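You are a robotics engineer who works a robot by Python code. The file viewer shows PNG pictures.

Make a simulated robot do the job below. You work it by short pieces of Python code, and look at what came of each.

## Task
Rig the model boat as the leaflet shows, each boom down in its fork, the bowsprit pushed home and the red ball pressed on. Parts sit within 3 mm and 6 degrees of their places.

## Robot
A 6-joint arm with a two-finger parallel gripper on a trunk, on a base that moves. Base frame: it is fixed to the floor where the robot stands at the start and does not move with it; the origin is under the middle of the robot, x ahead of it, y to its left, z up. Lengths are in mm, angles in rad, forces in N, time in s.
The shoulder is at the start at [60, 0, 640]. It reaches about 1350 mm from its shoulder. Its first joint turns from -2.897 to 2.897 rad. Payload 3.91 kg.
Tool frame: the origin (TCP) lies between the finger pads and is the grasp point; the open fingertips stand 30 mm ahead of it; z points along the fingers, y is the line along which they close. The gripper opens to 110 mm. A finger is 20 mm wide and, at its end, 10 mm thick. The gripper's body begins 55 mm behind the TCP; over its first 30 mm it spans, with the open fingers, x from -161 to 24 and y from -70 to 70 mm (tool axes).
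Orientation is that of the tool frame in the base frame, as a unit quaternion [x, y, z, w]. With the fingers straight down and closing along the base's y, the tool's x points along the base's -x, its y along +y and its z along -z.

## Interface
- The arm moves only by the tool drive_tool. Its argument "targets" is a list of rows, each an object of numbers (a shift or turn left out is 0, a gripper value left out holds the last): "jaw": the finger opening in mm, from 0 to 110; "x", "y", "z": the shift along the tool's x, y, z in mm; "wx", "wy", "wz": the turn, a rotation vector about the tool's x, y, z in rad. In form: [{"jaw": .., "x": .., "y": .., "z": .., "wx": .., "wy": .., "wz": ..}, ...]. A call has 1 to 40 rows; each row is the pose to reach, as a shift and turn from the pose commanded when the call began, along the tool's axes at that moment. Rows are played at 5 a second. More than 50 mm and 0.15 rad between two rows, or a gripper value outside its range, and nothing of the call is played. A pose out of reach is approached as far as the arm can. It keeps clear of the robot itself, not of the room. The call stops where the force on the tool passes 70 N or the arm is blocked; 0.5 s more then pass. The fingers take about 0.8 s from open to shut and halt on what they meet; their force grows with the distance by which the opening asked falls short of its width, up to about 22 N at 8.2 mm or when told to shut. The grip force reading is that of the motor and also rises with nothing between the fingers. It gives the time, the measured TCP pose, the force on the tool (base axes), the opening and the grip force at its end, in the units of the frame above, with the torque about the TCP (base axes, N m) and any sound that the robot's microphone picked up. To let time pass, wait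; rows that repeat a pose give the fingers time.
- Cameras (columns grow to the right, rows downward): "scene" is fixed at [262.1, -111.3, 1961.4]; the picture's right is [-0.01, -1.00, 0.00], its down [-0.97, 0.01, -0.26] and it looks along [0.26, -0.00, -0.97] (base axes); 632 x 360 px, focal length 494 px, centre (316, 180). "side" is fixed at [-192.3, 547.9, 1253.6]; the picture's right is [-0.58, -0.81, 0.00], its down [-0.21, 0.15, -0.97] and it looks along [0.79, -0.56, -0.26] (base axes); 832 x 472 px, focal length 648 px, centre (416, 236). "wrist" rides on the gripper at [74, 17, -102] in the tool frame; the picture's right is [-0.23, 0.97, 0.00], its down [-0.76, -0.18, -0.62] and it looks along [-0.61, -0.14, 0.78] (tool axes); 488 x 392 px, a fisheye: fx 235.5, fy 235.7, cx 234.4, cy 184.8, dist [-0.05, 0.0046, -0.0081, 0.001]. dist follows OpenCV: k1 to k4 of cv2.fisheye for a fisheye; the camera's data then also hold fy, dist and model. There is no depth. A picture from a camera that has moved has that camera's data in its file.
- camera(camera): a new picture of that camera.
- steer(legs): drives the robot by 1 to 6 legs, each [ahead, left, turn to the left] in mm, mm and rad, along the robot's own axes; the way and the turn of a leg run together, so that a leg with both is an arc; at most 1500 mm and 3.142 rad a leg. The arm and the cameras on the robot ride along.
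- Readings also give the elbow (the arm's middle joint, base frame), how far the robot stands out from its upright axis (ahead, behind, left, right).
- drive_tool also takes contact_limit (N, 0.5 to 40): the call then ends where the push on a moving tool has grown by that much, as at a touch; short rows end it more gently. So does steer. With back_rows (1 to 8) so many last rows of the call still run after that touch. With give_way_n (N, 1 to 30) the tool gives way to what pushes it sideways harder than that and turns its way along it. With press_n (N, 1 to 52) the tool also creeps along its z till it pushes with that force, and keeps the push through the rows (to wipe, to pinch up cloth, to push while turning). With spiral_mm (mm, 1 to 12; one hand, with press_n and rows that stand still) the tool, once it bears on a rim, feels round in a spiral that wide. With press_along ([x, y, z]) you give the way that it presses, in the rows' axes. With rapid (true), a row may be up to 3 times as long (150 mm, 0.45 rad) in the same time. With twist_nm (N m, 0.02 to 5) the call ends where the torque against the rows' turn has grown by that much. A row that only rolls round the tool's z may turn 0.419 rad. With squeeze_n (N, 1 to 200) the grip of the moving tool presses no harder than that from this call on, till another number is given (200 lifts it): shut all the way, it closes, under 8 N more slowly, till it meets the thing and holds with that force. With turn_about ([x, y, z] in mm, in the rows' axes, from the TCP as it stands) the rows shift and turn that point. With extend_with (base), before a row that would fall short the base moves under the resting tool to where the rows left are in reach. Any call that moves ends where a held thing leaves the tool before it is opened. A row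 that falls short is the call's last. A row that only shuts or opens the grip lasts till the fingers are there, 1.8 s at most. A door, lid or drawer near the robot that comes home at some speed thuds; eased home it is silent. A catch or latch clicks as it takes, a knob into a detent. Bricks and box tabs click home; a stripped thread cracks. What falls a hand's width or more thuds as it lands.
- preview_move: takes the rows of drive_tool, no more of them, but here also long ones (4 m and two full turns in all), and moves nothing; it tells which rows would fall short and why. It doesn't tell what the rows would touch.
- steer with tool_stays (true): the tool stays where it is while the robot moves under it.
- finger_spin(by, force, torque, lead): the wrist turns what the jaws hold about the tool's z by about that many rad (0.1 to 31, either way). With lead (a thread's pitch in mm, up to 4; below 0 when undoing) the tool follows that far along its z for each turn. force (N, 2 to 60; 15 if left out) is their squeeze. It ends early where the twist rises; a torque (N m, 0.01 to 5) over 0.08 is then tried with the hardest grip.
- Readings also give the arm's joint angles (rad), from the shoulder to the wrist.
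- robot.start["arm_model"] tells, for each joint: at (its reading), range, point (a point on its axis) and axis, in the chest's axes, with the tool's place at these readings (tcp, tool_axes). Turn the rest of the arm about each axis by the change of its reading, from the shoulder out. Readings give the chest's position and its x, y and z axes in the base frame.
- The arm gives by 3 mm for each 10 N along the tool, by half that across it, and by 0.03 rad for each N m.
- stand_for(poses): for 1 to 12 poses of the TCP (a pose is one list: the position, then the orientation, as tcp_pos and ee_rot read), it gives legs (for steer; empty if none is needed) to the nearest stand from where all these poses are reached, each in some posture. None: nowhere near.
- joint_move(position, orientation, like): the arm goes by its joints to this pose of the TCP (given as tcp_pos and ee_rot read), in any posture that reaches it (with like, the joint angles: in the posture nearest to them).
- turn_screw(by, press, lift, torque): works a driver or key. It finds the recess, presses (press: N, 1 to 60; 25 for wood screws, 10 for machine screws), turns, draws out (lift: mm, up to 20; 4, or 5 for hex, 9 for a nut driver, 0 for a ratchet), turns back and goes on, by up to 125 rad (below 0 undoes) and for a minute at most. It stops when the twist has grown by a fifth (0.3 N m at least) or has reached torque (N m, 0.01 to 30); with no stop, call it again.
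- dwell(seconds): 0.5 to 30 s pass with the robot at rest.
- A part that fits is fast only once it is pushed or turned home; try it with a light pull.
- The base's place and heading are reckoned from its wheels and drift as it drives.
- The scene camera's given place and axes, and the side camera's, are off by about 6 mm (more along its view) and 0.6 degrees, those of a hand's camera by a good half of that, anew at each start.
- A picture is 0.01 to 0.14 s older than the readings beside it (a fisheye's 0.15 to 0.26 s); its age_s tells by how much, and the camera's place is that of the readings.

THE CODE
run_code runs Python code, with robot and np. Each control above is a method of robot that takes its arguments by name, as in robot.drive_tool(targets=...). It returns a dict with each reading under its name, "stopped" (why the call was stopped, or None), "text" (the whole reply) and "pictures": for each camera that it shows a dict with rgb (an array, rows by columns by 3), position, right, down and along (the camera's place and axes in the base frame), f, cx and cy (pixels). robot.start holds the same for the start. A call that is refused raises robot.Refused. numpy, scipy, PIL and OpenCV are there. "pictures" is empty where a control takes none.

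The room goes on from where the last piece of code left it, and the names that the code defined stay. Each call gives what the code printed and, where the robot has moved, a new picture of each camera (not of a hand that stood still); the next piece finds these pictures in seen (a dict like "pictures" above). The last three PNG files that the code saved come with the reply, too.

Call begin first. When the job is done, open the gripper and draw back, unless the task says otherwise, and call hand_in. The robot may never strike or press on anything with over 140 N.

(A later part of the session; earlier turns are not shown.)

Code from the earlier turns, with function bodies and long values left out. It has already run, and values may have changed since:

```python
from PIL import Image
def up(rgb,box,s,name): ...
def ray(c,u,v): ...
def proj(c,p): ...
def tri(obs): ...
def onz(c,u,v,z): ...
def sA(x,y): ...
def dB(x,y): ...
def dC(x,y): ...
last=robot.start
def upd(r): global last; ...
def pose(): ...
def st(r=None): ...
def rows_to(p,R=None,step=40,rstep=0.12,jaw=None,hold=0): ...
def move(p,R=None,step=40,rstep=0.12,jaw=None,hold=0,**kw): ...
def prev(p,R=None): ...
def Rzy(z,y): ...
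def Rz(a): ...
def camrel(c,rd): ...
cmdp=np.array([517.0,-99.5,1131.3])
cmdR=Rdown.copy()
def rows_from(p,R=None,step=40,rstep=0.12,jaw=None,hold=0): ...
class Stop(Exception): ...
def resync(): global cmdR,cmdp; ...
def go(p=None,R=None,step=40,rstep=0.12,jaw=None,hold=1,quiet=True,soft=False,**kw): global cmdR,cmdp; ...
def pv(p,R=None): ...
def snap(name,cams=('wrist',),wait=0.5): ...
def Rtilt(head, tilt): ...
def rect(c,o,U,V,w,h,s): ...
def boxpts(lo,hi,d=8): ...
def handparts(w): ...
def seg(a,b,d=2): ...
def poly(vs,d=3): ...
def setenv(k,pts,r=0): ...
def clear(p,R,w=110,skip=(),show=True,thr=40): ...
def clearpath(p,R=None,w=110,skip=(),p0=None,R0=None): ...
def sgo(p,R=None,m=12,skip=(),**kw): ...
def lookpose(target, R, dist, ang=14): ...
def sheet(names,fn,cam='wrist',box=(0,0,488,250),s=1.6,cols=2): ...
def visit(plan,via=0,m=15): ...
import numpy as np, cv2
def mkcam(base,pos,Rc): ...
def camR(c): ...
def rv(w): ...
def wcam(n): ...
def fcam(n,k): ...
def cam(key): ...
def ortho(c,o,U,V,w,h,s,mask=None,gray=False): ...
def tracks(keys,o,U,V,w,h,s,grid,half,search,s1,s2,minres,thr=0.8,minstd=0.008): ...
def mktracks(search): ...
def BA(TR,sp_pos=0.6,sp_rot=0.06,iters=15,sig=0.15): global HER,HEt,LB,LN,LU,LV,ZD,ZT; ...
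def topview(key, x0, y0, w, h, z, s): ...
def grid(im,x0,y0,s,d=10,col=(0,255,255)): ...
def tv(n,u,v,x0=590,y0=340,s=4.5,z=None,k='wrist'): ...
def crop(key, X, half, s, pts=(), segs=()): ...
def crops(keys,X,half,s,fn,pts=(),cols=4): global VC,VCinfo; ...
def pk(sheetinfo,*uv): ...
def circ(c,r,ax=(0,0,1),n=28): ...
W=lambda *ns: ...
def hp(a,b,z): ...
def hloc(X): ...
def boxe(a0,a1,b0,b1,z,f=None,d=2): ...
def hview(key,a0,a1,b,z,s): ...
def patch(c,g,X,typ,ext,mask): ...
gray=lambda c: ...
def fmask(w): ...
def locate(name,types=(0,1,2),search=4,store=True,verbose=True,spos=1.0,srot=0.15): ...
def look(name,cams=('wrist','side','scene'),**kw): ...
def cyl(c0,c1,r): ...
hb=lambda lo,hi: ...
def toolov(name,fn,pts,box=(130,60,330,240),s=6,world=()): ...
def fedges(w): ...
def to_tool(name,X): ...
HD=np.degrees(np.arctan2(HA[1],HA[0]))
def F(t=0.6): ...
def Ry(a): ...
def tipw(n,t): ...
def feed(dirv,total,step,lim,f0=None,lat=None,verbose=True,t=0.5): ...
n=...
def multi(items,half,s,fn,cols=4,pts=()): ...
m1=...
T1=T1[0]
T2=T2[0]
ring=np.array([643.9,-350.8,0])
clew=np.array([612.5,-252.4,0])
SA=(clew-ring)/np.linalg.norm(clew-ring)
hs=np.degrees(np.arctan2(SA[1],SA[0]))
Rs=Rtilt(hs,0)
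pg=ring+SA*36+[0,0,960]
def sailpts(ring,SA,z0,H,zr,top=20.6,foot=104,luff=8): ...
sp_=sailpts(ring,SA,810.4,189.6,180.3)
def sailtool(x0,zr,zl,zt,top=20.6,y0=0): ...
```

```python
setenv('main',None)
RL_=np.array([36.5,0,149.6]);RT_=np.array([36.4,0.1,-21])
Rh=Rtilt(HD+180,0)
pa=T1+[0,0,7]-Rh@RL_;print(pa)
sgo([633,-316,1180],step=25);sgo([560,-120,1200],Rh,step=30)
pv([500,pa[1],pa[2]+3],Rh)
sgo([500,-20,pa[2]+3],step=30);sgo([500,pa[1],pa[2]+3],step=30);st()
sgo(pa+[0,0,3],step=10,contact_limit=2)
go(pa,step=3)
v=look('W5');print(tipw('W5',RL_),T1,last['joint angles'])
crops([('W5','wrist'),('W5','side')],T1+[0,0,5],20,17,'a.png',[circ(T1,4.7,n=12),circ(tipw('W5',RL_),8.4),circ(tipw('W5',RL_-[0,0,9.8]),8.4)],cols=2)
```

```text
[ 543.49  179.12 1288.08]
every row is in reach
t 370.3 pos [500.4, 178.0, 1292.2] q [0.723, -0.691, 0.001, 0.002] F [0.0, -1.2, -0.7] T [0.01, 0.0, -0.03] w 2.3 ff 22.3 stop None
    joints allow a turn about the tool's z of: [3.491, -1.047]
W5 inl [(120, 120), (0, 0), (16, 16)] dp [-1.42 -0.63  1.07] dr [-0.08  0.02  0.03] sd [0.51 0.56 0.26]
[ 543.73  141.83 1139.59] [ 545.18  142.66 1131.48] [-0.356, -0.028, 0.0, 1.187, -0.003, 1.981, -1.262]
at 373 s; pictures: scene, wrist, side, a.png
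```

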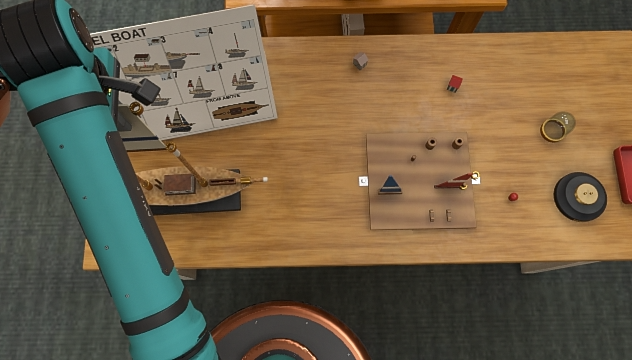

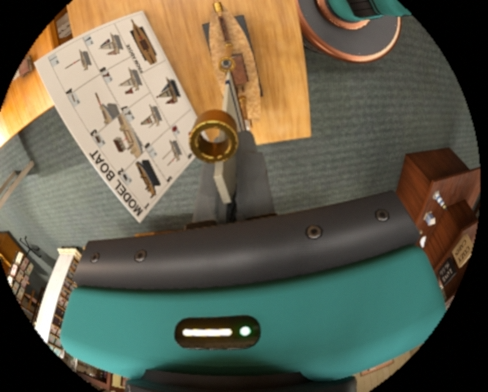

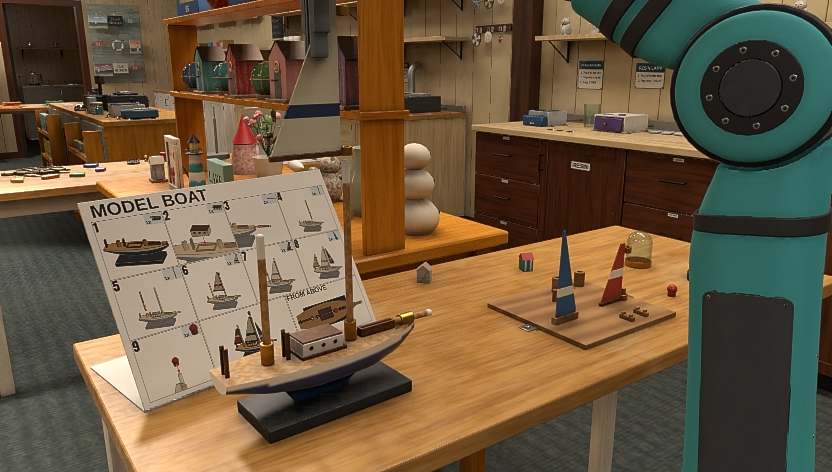

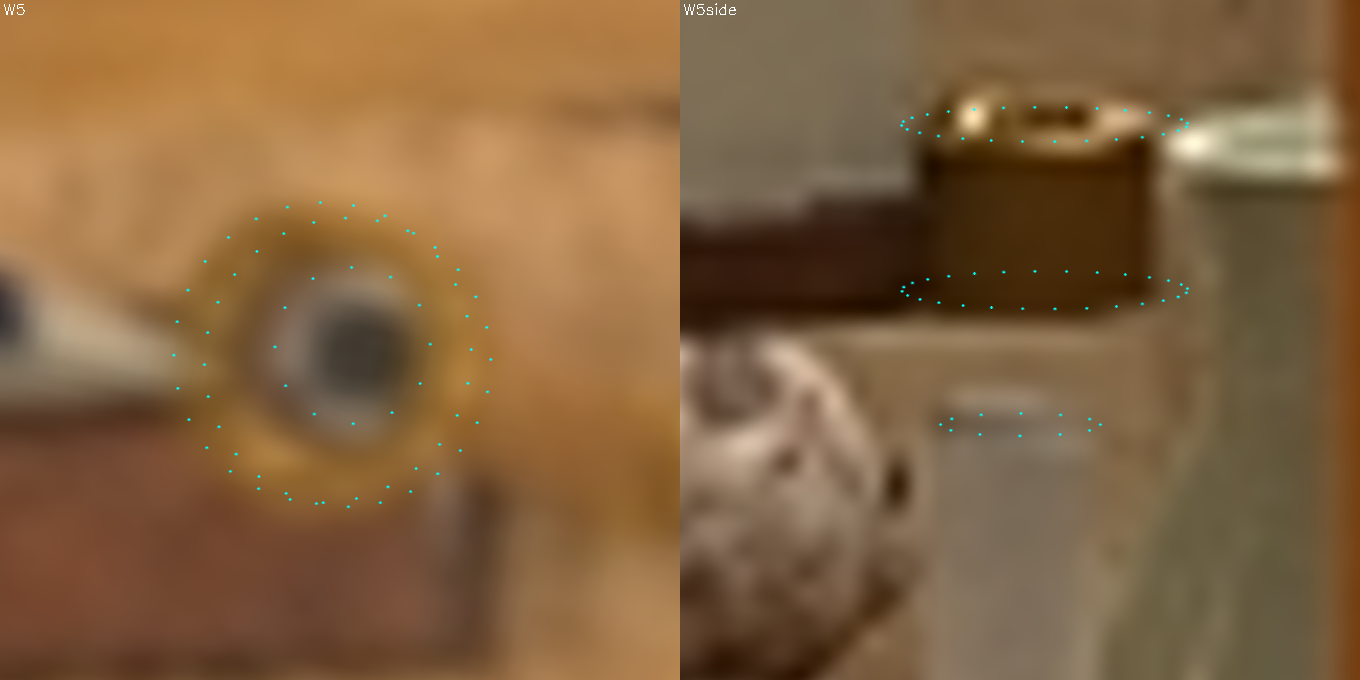

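```python
go(cmdp+[1.1,0.7,-4.5],step=2)
v=look('W6');print(tipw('W6',RL_),T1)
crops([('W6','wrist'),('W6','side')],T1+[0,0,5],20,17,'a.png',[circ(T1,4.7,n=12),circ(tipw('W6',RL_),8.4),circ(tipw('W6',RL_-[0,0,9.8]),8.4)],cols=2)
```

```text
W6 inl [(119, 119), (0, 0), (16, 16)] dp [-1.02 -0.6   1.12] dr [-0.09  0.01  0.  ] sd [0.51 0.56 0.26]
[ 545.24  142.52 1135.15] [ 545.18  142.66 1131.48]
at 375 s; pictures: scene, wrist, side, a.png
```

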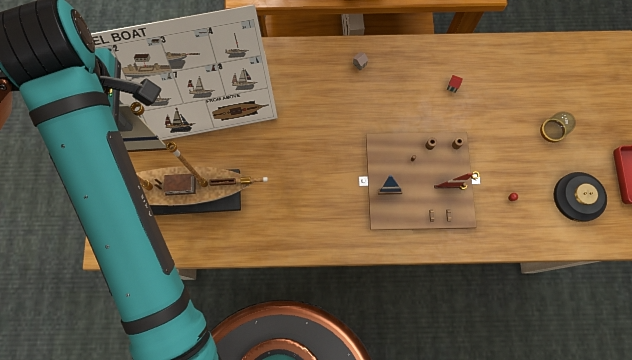

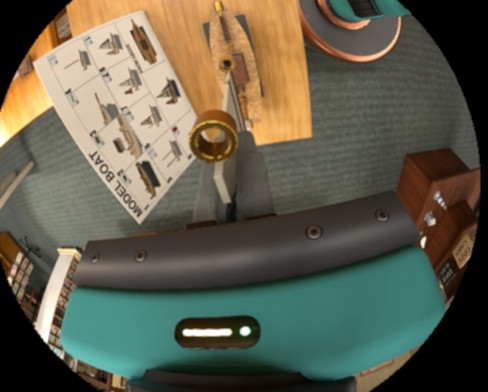

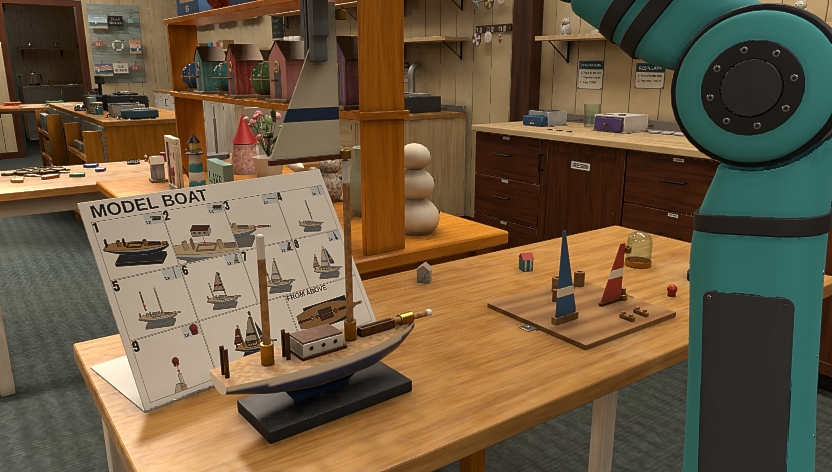

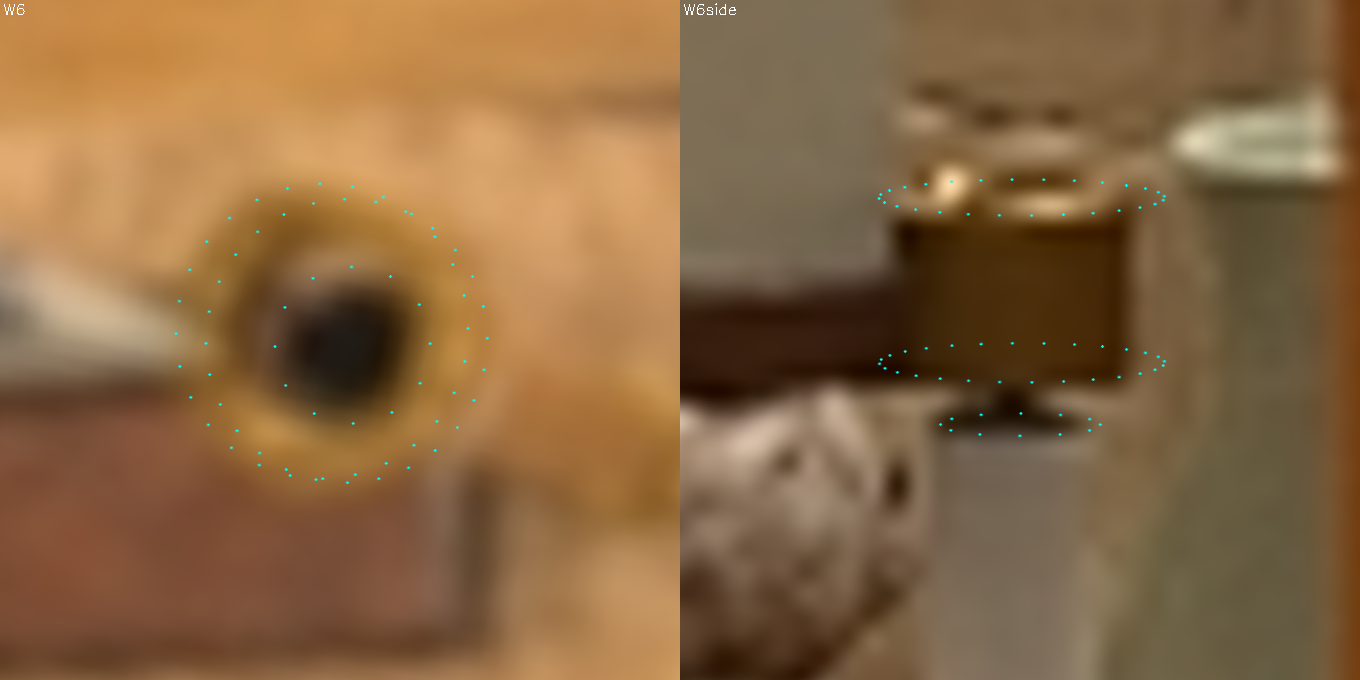

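```python
f0=F(1.5)
s,f=feed((0,0,-1),9,1.0,1.5,f0)
if s>=9: s,f=feed((0,0,-1),15,3,1.5,f0)
v=look('W7');print(tipw('W7',RL_))
crops([('W7','wrist'),('W7','side')],T1+[0,0,-8],25,14,'a.png',cols=2)
```

```text
1.0 [ 544.6  179.8 1282.6] F [0.2 0.6 0.6] ax 0.6 T [0.03, -0.02, -0.01] []
2.0 [ 544.6  179.8 1281.6] F [0.3 0.4 0.4] ax 0.4 T [0.01, -0.03, -0.01] []
3.0 [ 544.6  179.8 1280.6] F [0.3 0.1 0.2] ax 0.2 T [0.02, -0.03, -0.01] []
4.0 [ 544.6  179.8 1279.6] F [-0.4  0.4  0.2] ax 0.2 T [-0.02, -0.03, 0.04] []
5.0 [ 544.6  179.8 1278.6] F [-0.1  0.5 -0.1] ax -0.1 T [-0.02, 0.01, -0.02] []
6.0 [ 544.6  179.8 1277.6] F [ 0.2  0.1 -0. ] ax -0.0 T [0.01, -0.02, -0.03] []
7.0 [ 544.6  179.8 1276.6] F [0.4 0.3 0.2] ax 0.2 T [0.01, -0.04, 0.04] []
8.0 [ 544.6  179.8 1275.6] F [0.3 0.2 0.3] ax 0.3 T [0.02, -0.02, -0.01] []
9.0 [ 544.6  179.8 1274.6] F [-0.1 -0.   0.6] ax 0.6 T [-0.02, 0.01, 0.02] []
3.0 [ 544.6  179.8 1271.6] F [-0.   0.1 -0.1] ax -0.1 T [0.02, 0.0, 0.0] []
6.0 [ 544.6  179.8 1268.6] F [0.2 0.3 0.2] ax 0.2 T [0.01, -0.02, 0.01] []
9.0 [ 544.6  179.8 1265.6] F [0.4 0.3 0.1] ax 0.1 T [-0.01, 0.02, -0.03] []
12.0 [ 544.6  179.8 1262.6] F [-0.3  0.3  0.1] ax 0.1 T [-0.05, -0.02, 0.0] []
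15.0 [ 544.6  179.8 1259.6] F [0.3 0.2 0.3] ax 0.3 T [-0.03, -0.03, 0.0] []
W7 inl [(121, 121), (51, 61), (16, 16)] dp [-1.51 -0.44  1.28] dr [-0.1   0.03 -0.02] sd [0.41 0.43 0.22]
[ 544.67  142.65 1111.32]
at 392 s; pictures: scene, wrist, side, a.png
```

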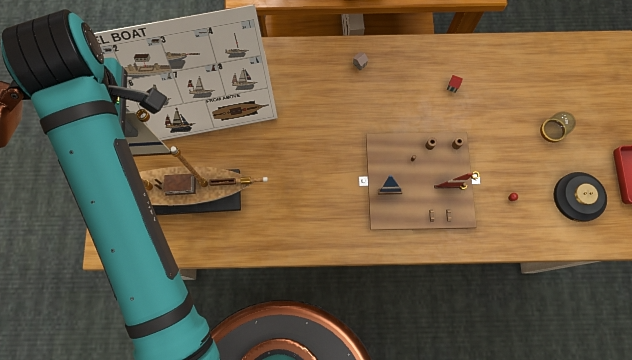

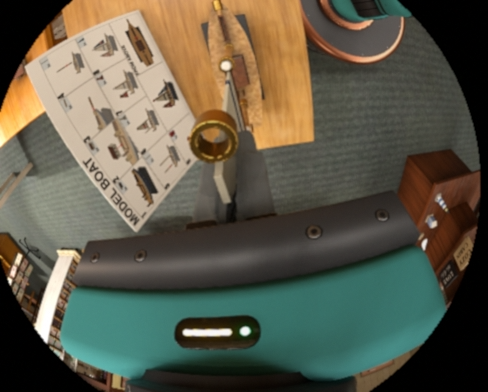

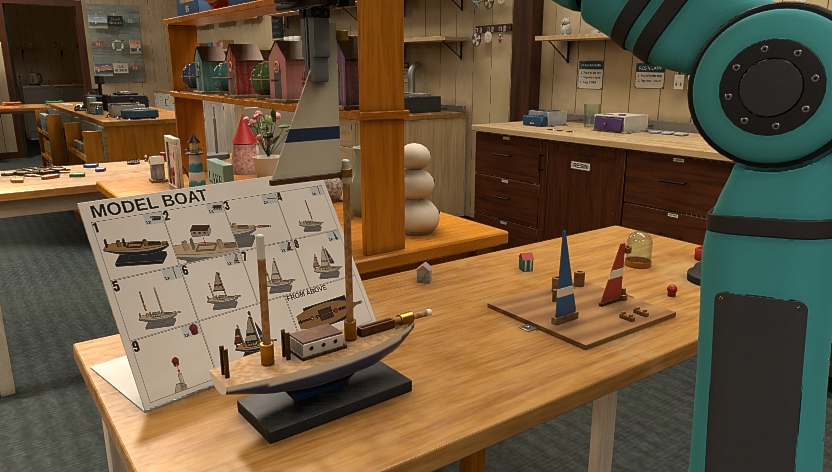

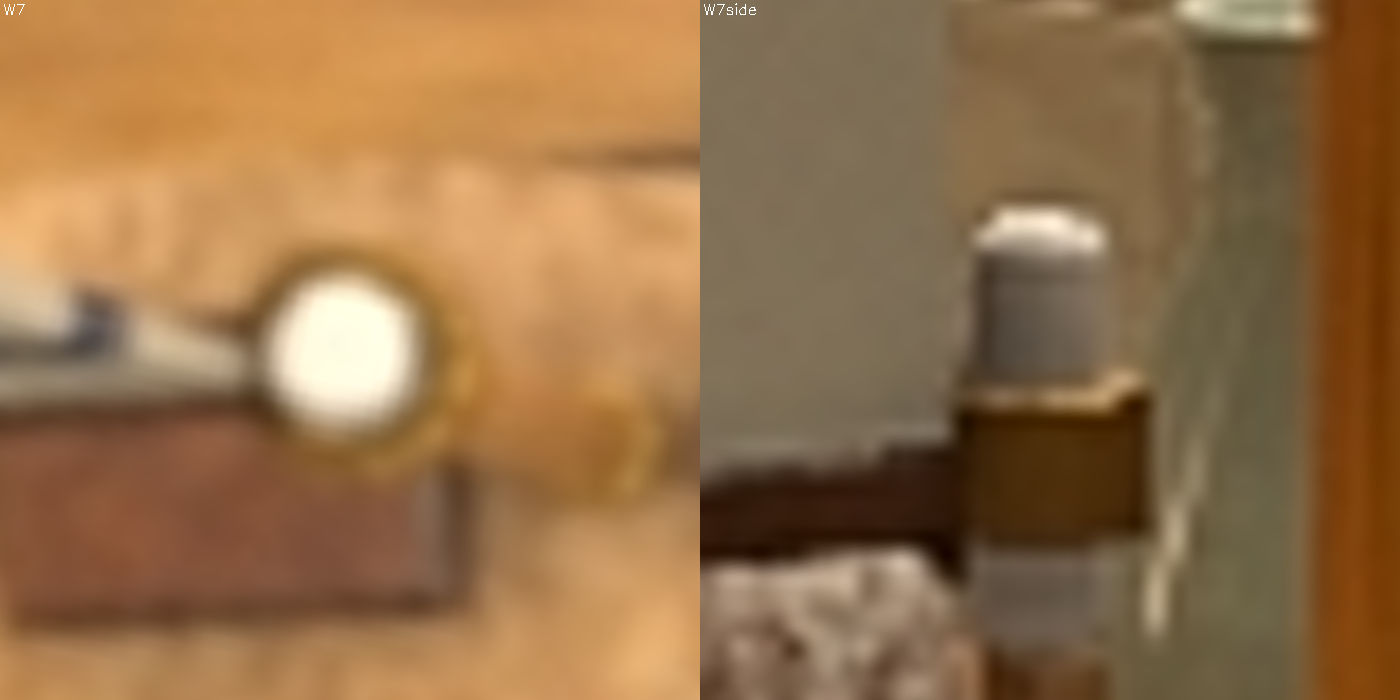

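```python
for i,z in enumerate((1210,1160,1115.5)):
    e=(np.array([545.25,142.8,0])-tipw(n if i else 'W7',RL_))*[1,1,0]*0.6
    go([cmdp[0]+e[0],cmdp[1]+e[1],z],step=5,contact_limit=3)
    n='W8%d'%i;v=look(n);print(tipw(n,RL_),tipw(n,RT_),F()-f0)
crops([(n,'wrist'),(n,'side')],T1+[0,0,5],20,17,'a.png',[circ(T1,4.7,n=12),circ(tipw(n,RT_),5.7),circ(tipw(n,RT_-[0,0,9.5]),8.4)],cols=2)
```

```text
W80 inl [(124, 124), (70, 84), (15, 15)] dp [-1.75 -0.58  0.96] dr [-0.14  0.04 -0.04] sd [0.34 0.34 0.19]
[ 544.75  142.5  1061.44] [ 544.77  143.01 1232.04] [ 0.06  0.59 -0.04]
W81 inl [(121, 121), (68, 76), (15, 15)] dp [-0.65 -0.06  0.91] dr [-0.14  0.03 -0.05] sd [0.28 0.28 0.17]
[ 546.17  143.2  1011.4 ] [ 546.16  143.71 1182.  ] [-0.21  0.17  0.29]
W82 inl [(115, 115), (60, 74), (15, 15)] dp [-0.6  -0.38  0.65] dr [-0.16  0.08 -0.03] sd [0.22 0.22 0.16]
[545.55 142.6  966.64] [ 545.68  143.16 1137.24] [0.43 0.27 0.16]
at 403 s; pictures: scene, wrist, side, a.png
```

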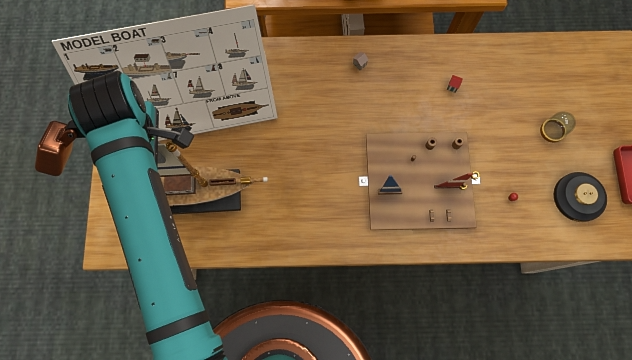

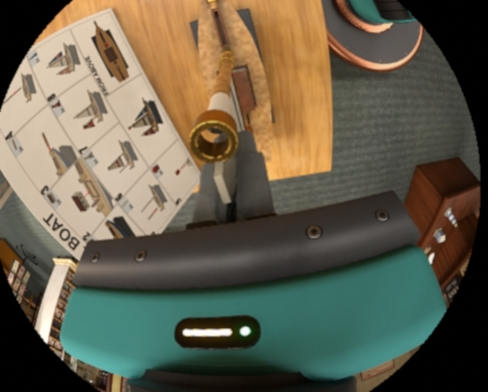

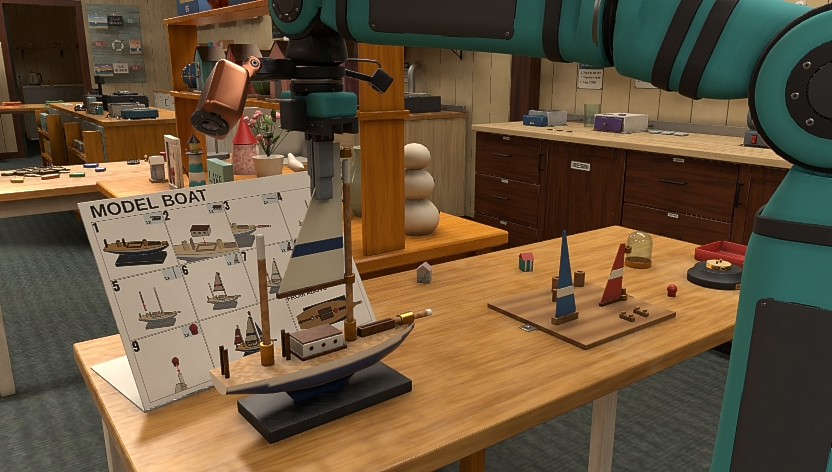

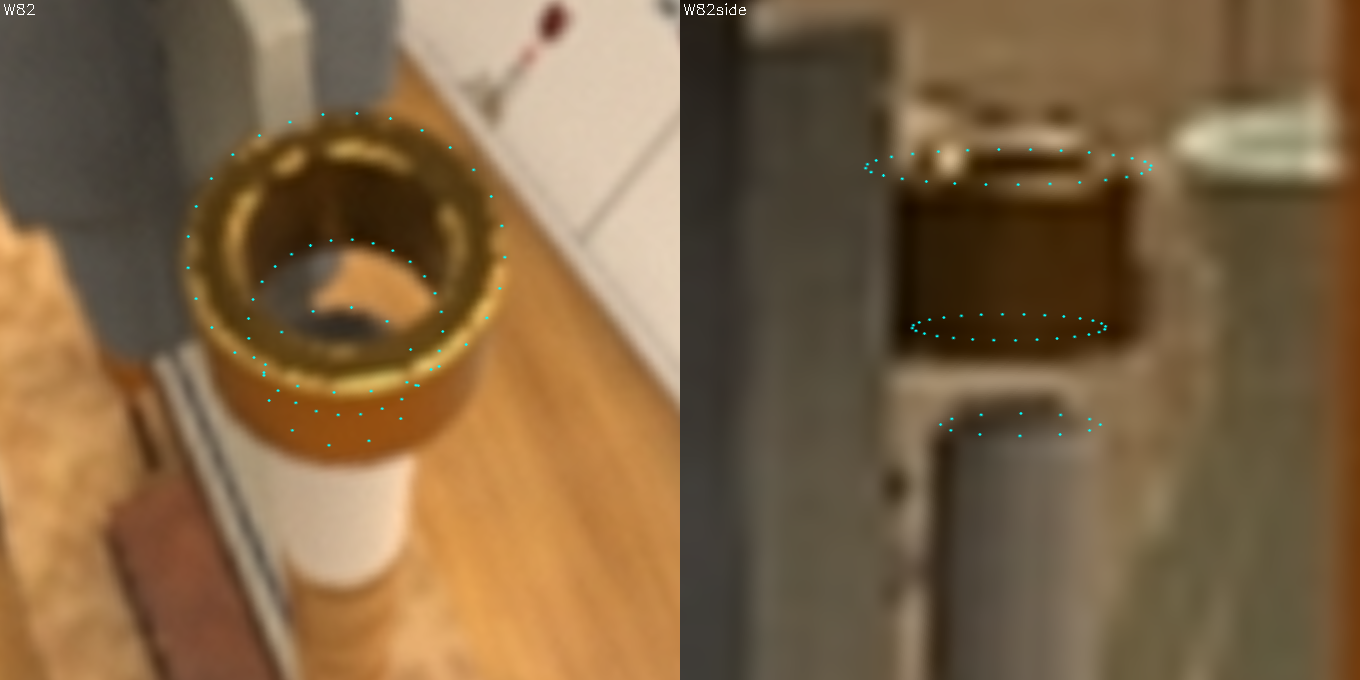

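```python
s,f=feed((0,0,-1),12,1.5,1.5,f0)
assert s>=12
go([cmdp[0],cmdp[1],1074.5],step=4,contact_limit=3)
v=look('W9');n='W9'
print(hloc(tipw(n,RL_)),hloc(tipw(n,RL_-[97.3,0,0])),F()-f0)
fk=[boxe(-99.8,-94.8,b-1.5,b+1.5,920.3,d=1.5) for b in (-5.8,5.8)]
bm=[seg(tipw(n,RL_+[-60,y,z]),tipw(n,RL_+[-105,y,z]),3) for y,z in ((3,0),(3,-6))]
crops([(n,'wrist'),(n,'side')],hp(-97,0,921),25,14,'a.png',fk+bm,cols=2)
```

```text
1.5 [ 544.7  179.8 1114. ] F [-0.1  0.5  0.2] ax 0.2 T [-0.01, -0.02, 0.04] []
3.0 [ 544.7  179.8 1112.5] F [0.  0.2 0. ] ax 0.0 T [0.01, 0.01, 0.0] []
4.5 [ 544.7  179.8 1111. ] F [-0.   0.   0.2] ax 0.2 T [0.0, 0.01, 0.0] []
6.0 [ 544.7  179.8 1109.5] F [0.4 0.1 0.5] ax 0.5 T [-0.05, 0.0, 0.01] []
7.5 [ 544.7  179.8 1108. ] F [0.2 0.1 0.2] ax 0.2 T [0.0, -0.01, 0.01] []
9.0 [ 544.7  179.8 1106.5] F [ 0.5  0.2 -0. ] ax -0.0 T [0.0, -0.01, -0.01] []
10.5 [ 544.7  179.8 1105. ] F [0.2 0.3 0. ] ax 0.0 T [0.01, -0.02, -0.02] []
12.0 [ 544.7  179.8 1103.5] F [0.1 0.4 0. ] ax 0.0 T [-0.01, 0.03, -0.01] []
W9 inl [(101, 101), (43, 63), (13, 13)] dp [-0.28 -0.61  0.98] dr [-0.17  0.09 -0.04] sd [0.19 0.19 0.16]
[  0.58   0.47 925.98] [-96.72   0.53 925.71] [0.   0.44 0.15]
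at 414 s; pictures: scene, wrist, side, a.png
```

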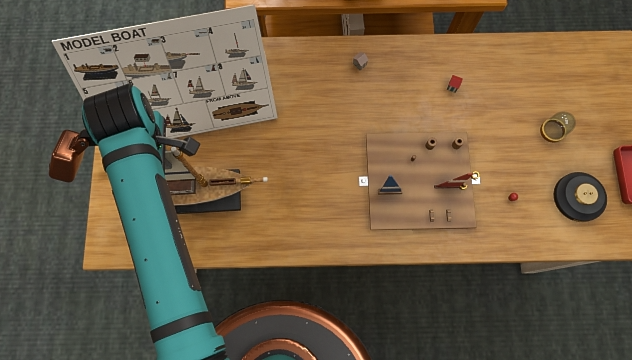

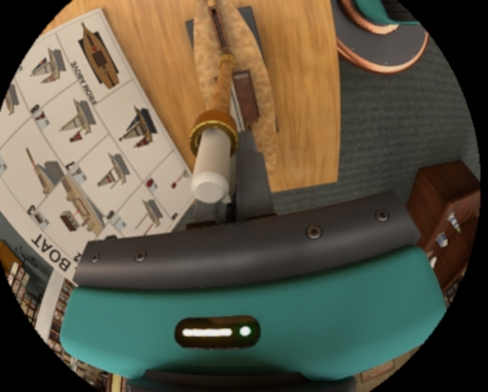

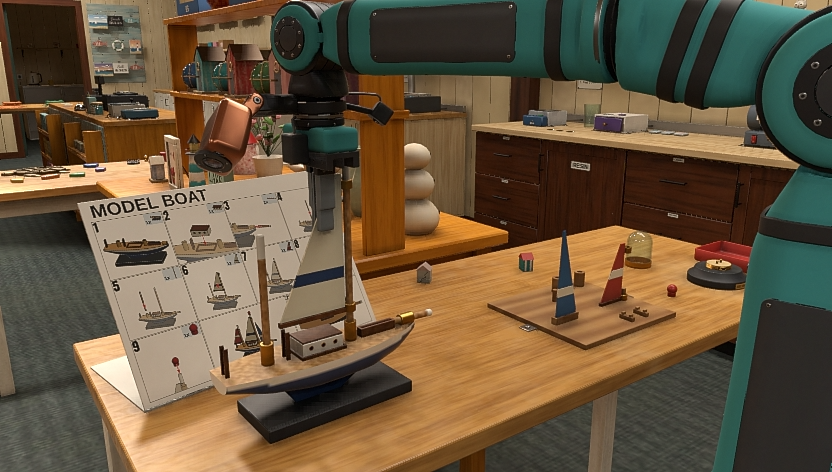

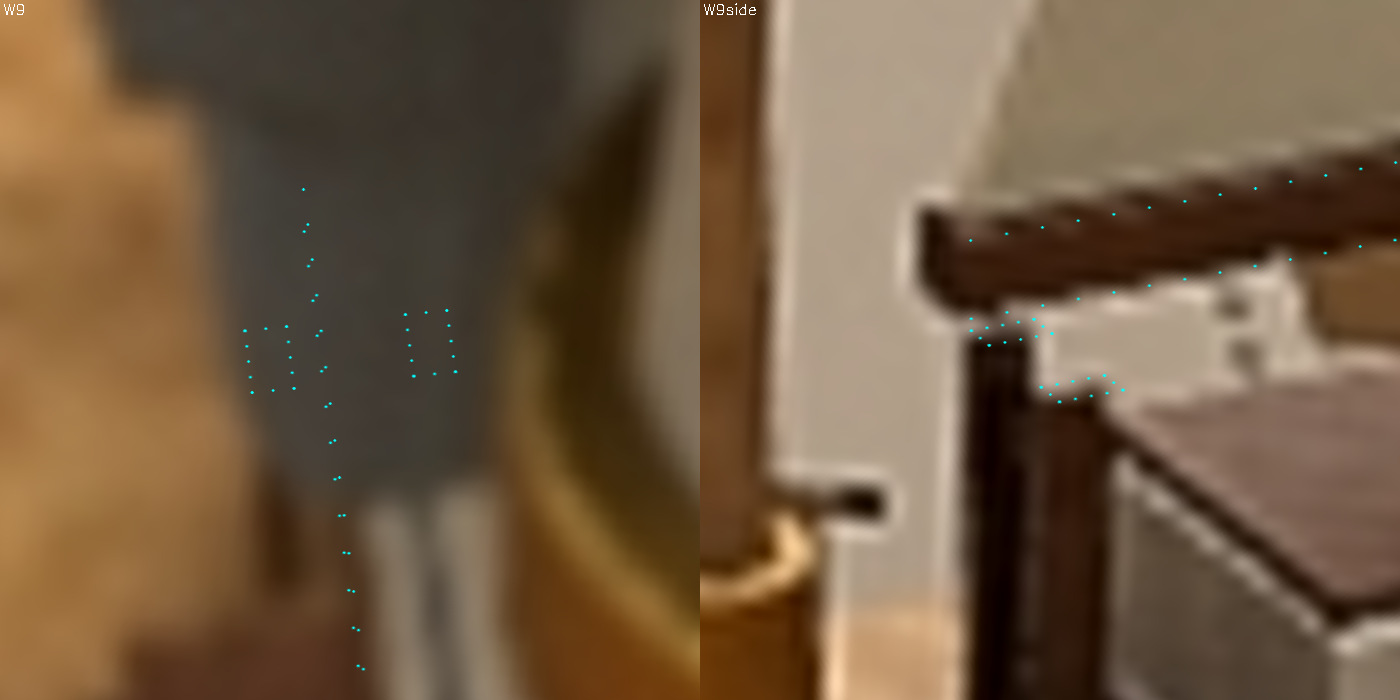

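```python
go(cmdp+[-0.3,0.3,0])
s,f=feed((0,0,-1),19,1.25,2.5,f0)
v=look('W10');n='W10'
print(hloc(tipw(n,RL_)),hloc(tipw(n,RL_-[97.3,0,0])))
crops([(n,'side')],hp(-50,0,915),75,9,'a.png',cols=1)
```

```text
1.2 [ 544.4  180.1 1073.2] F [0.2 0.6 0.1] ax 0.1 T [-0.02, 0.03, 0.02] []
2.5 [ 544.4  180.1 1072. ] F [ 0.  -0.2  0.1] ax 0.1 T [-0.02, -0.03, 0.03] []
3.8 [ 544.4  180.1 1070.8] F [0.2 0.3 0.2] ax 0.2 T [0.0, 0.03, 0.01] []
5.0 [ 544.4  180.1 1069.5] F [ 0.4  0.7 -0.1] ax -0.1 T [-0.04, 0.01, 0.02] []
6.2 [ 544.4  180.1 1068.2] F [ 0.2 -0.1  0.4] ax 0.4 T [0.0, 0.01, -0.03] []
7.5 [ 544.4  180.1 1067. ] F [ 0.8 -0.1  0.2] ax 0.2 T [0.0, 0.01, -0.01] []
8.8 [ 544.4  180.1 1065.8] F [ 0.3 -0.   0.1] ax 0.1 T [0.01, 0.0, 0.0] []
10.0 [ 544.4  180.1 1064.5] F [0.  0.6 0.3] ax 0.3 T [-0.02, 0.0, -0.06] []
11.2 [ 544.4  180.1 1063.2] F [0.3 0.5 0.1] ax 0.1 T [-0.01, 0.04, 0.01] []
12.5 [ 544.4  180.1 1062. ] F [-0.  -0.1  0.4] ax 0.3 T [0.03, -0.02, -0.01] []
13.8 [ 544.4  180.1 1060.8] F [0. 0. 0.] ax 0.0 T [0.0, -0.04, 0.01] []
15.0 [ 544.4  180.1 1059.5] F [-0.1  0.4  0.2] ax 0.2 T [0.02, -0.02, -0.03] []
16.2 [ 544.4  180.1 1058.2] F [-0.1  0.3  2.2] ax 2.2 T [0.01, -0.01, 0.0] []
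17.5 [ 544.4  180.1 1057. ] F [0.  0.3 6.3] ax 6.3 T [-0.15, 0.02, 0.04] []
W10 inl [(95, 95), (46, 67), (12, 12)] dp [-0.71 -0.01  3.33] dr [-0.34  0.03 -0.05] sd [0.17 0.17 0.16]
[  0.12  -0.11 910.95] [-97.17  -0.02 910.37]
at 429 s; pictures: scene, wrist, side, a.png
```

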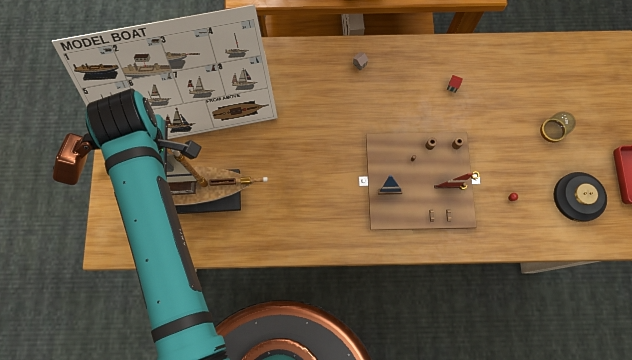

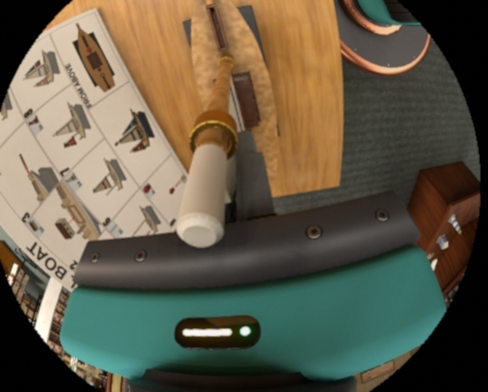

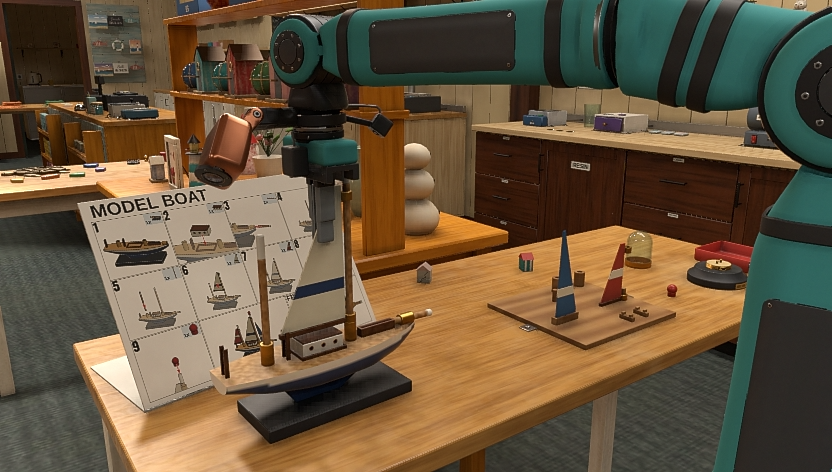

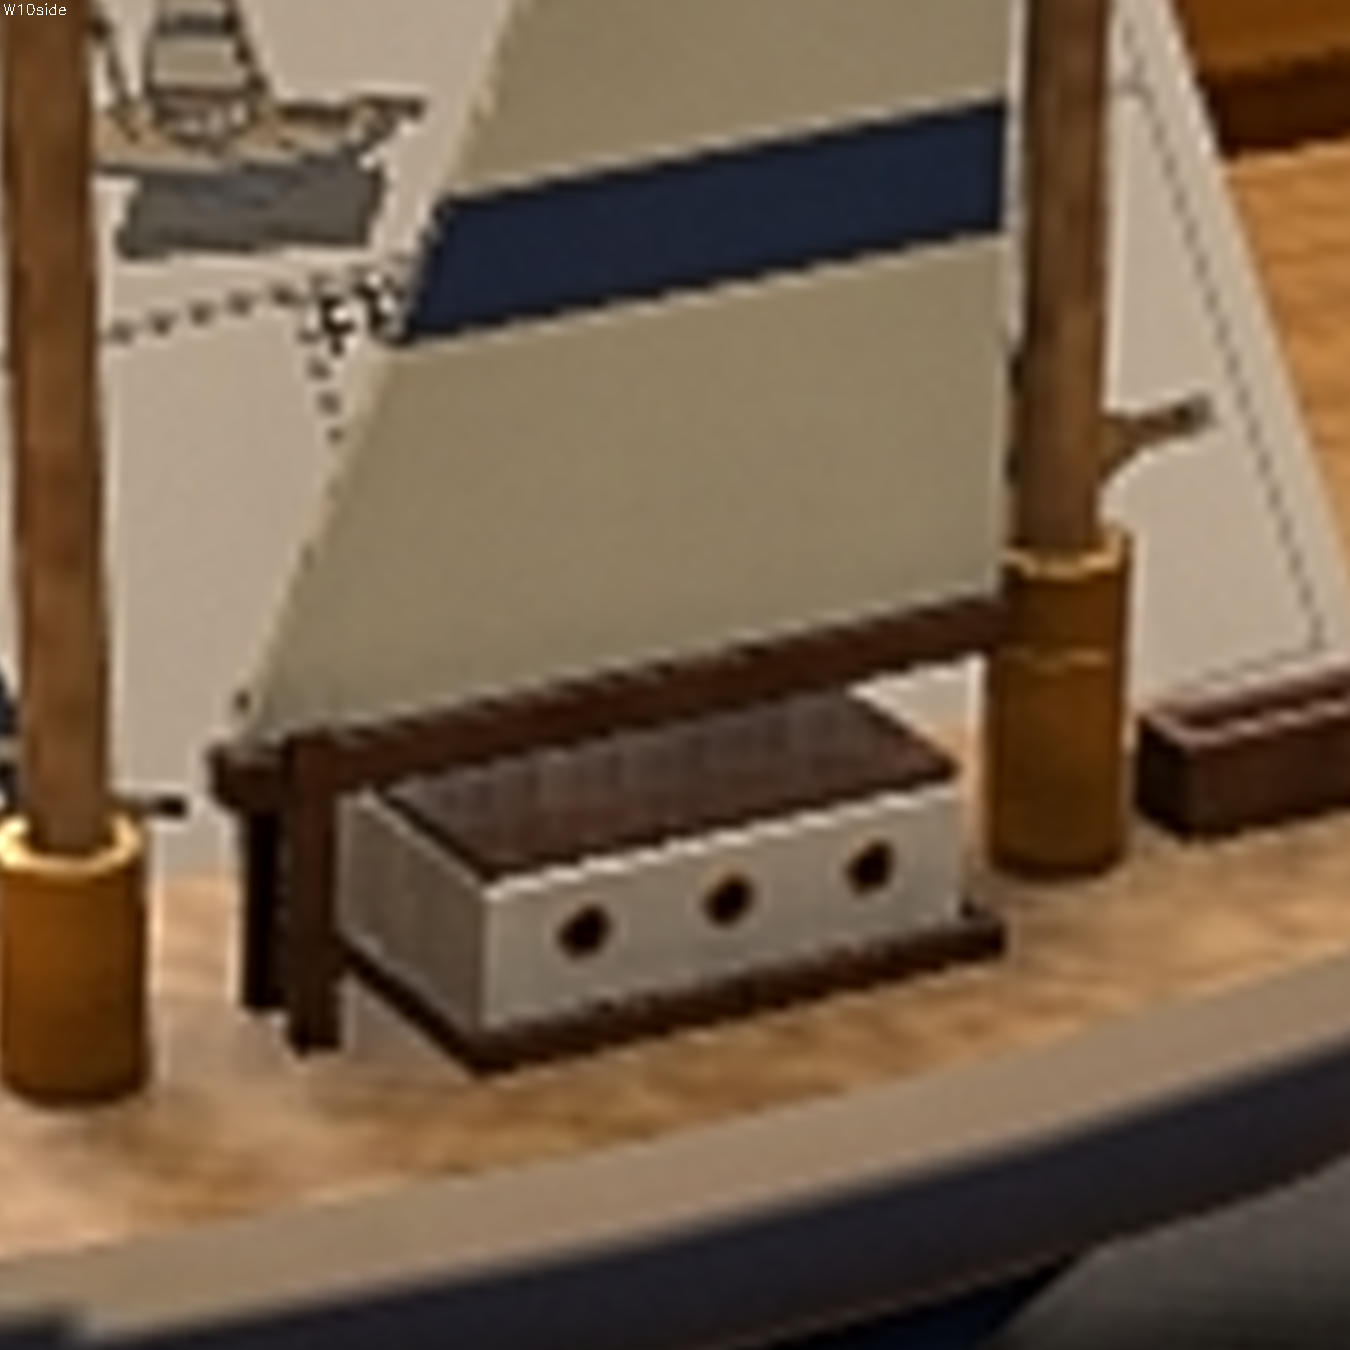

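```python
go(cmdp+[0,0,2.2]);go(jaw=26,hold=4);go(cmdp+[0,0,60],step=10,contact_limit=3);go(cmdp+[0,0,80],step=20)
v=look('W11')
setenv('main',np.vstack([poly([hp(-104,0,910),hp(-8,0,910),hp(-8,0,1100),hp(-21,0,1100)],2),cyl(hp(0,0,1081),hp(0,0,1091),6)]),2.5)
def tvw(n,t): return tipw(n,t)
ims=[]
for n,k in (('T8','side'),('W10','side'),('C9','side'),('S9','side'),('C9','scene'),('W10','scene')):
    pts=[np.array([tipw(n,q) for q in seg(a,b,10)]) for a,b in (((0,0,-55),(-161,0,-55)),((-161,0,-55),(-161,0,-160)),((-161,-55,-55),(-161,55,-55)))]
    im,vc=crop((n,k),tipw(n,(-100,0,-95)),90,2.7,pts);ims.append(im)
Image.fromarray(np.vstack([np.hstack(ims[:3]),np.hstack(ims[3:])])).save('a.png')
```

```text
W11 inl [(115, 115), (77, 99), (14, 14)] dp [-1.51 -0.53  1.47] dr [-0.17  0.12 -0.06] sd [0.33 0.35 0.19]
at 436 s; pictures: scene, wrist, side, a.png
```

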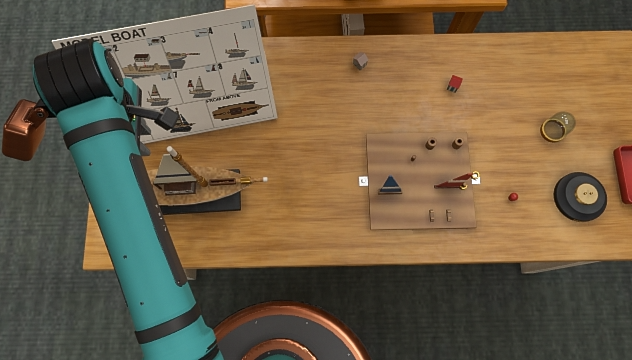

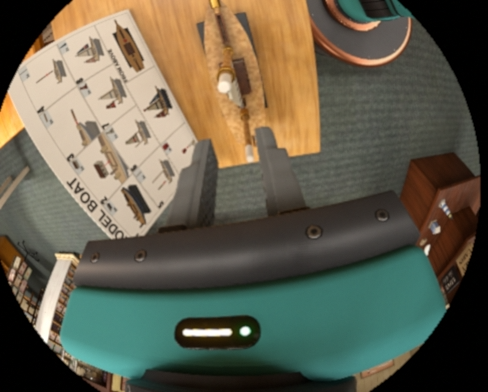

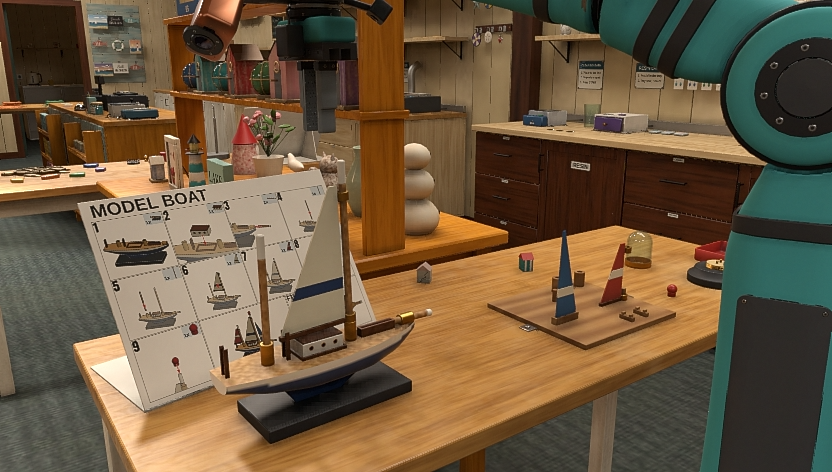

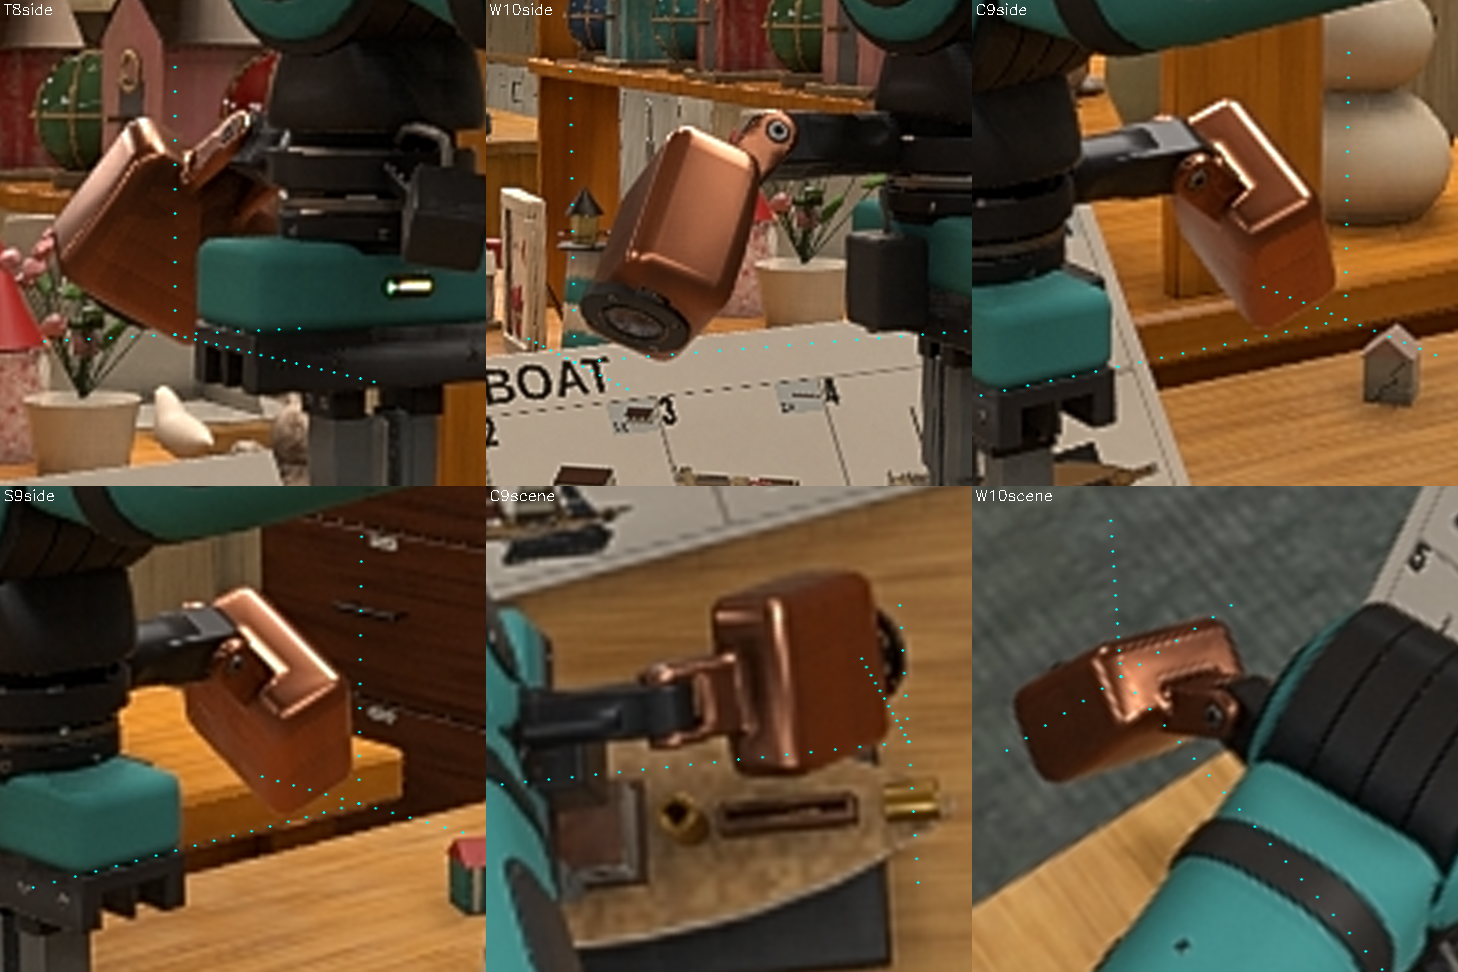

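```python
sgo([545,150,1215],Rh);sgo([540,-100,1215],step=35)
Rz_=Rtilt(90.9,0)
sgo([549,-400,1080],Rz_,jaw=110);look('X0')
sgo([549,-438,1010],Rz_);look('X1')
m1=multi([(k,(531,-265,972)) for k in W('X0','X1','W1','W2','B1','M5')+[('X1','side'),('W11','scene')]]+[(k,(531,-288,822)) for k in W('W1','W2','B1','B2')],36,5,'a.png')
sp_=sailpts((549.6,-461.6),np.array([-0.015,1,0]),810.4,115.3,105.2,19.5,66)
m2=multi([(k,(549.6,-458,917)) for k in W('X0','X1','B4','B5')]+[(k,(549.6,-461,820)) for k in W('X0','X1','B4','S2')]+[(k,(548.6,-397,815)) for k in W('X1','S1','S2','B3')],18,10,'b.png',pts=sp_)
```

```text
X0 too few 3
X1 too few 2
at 445 s; pictures: scene, wrist, side, a.png, b.png
```

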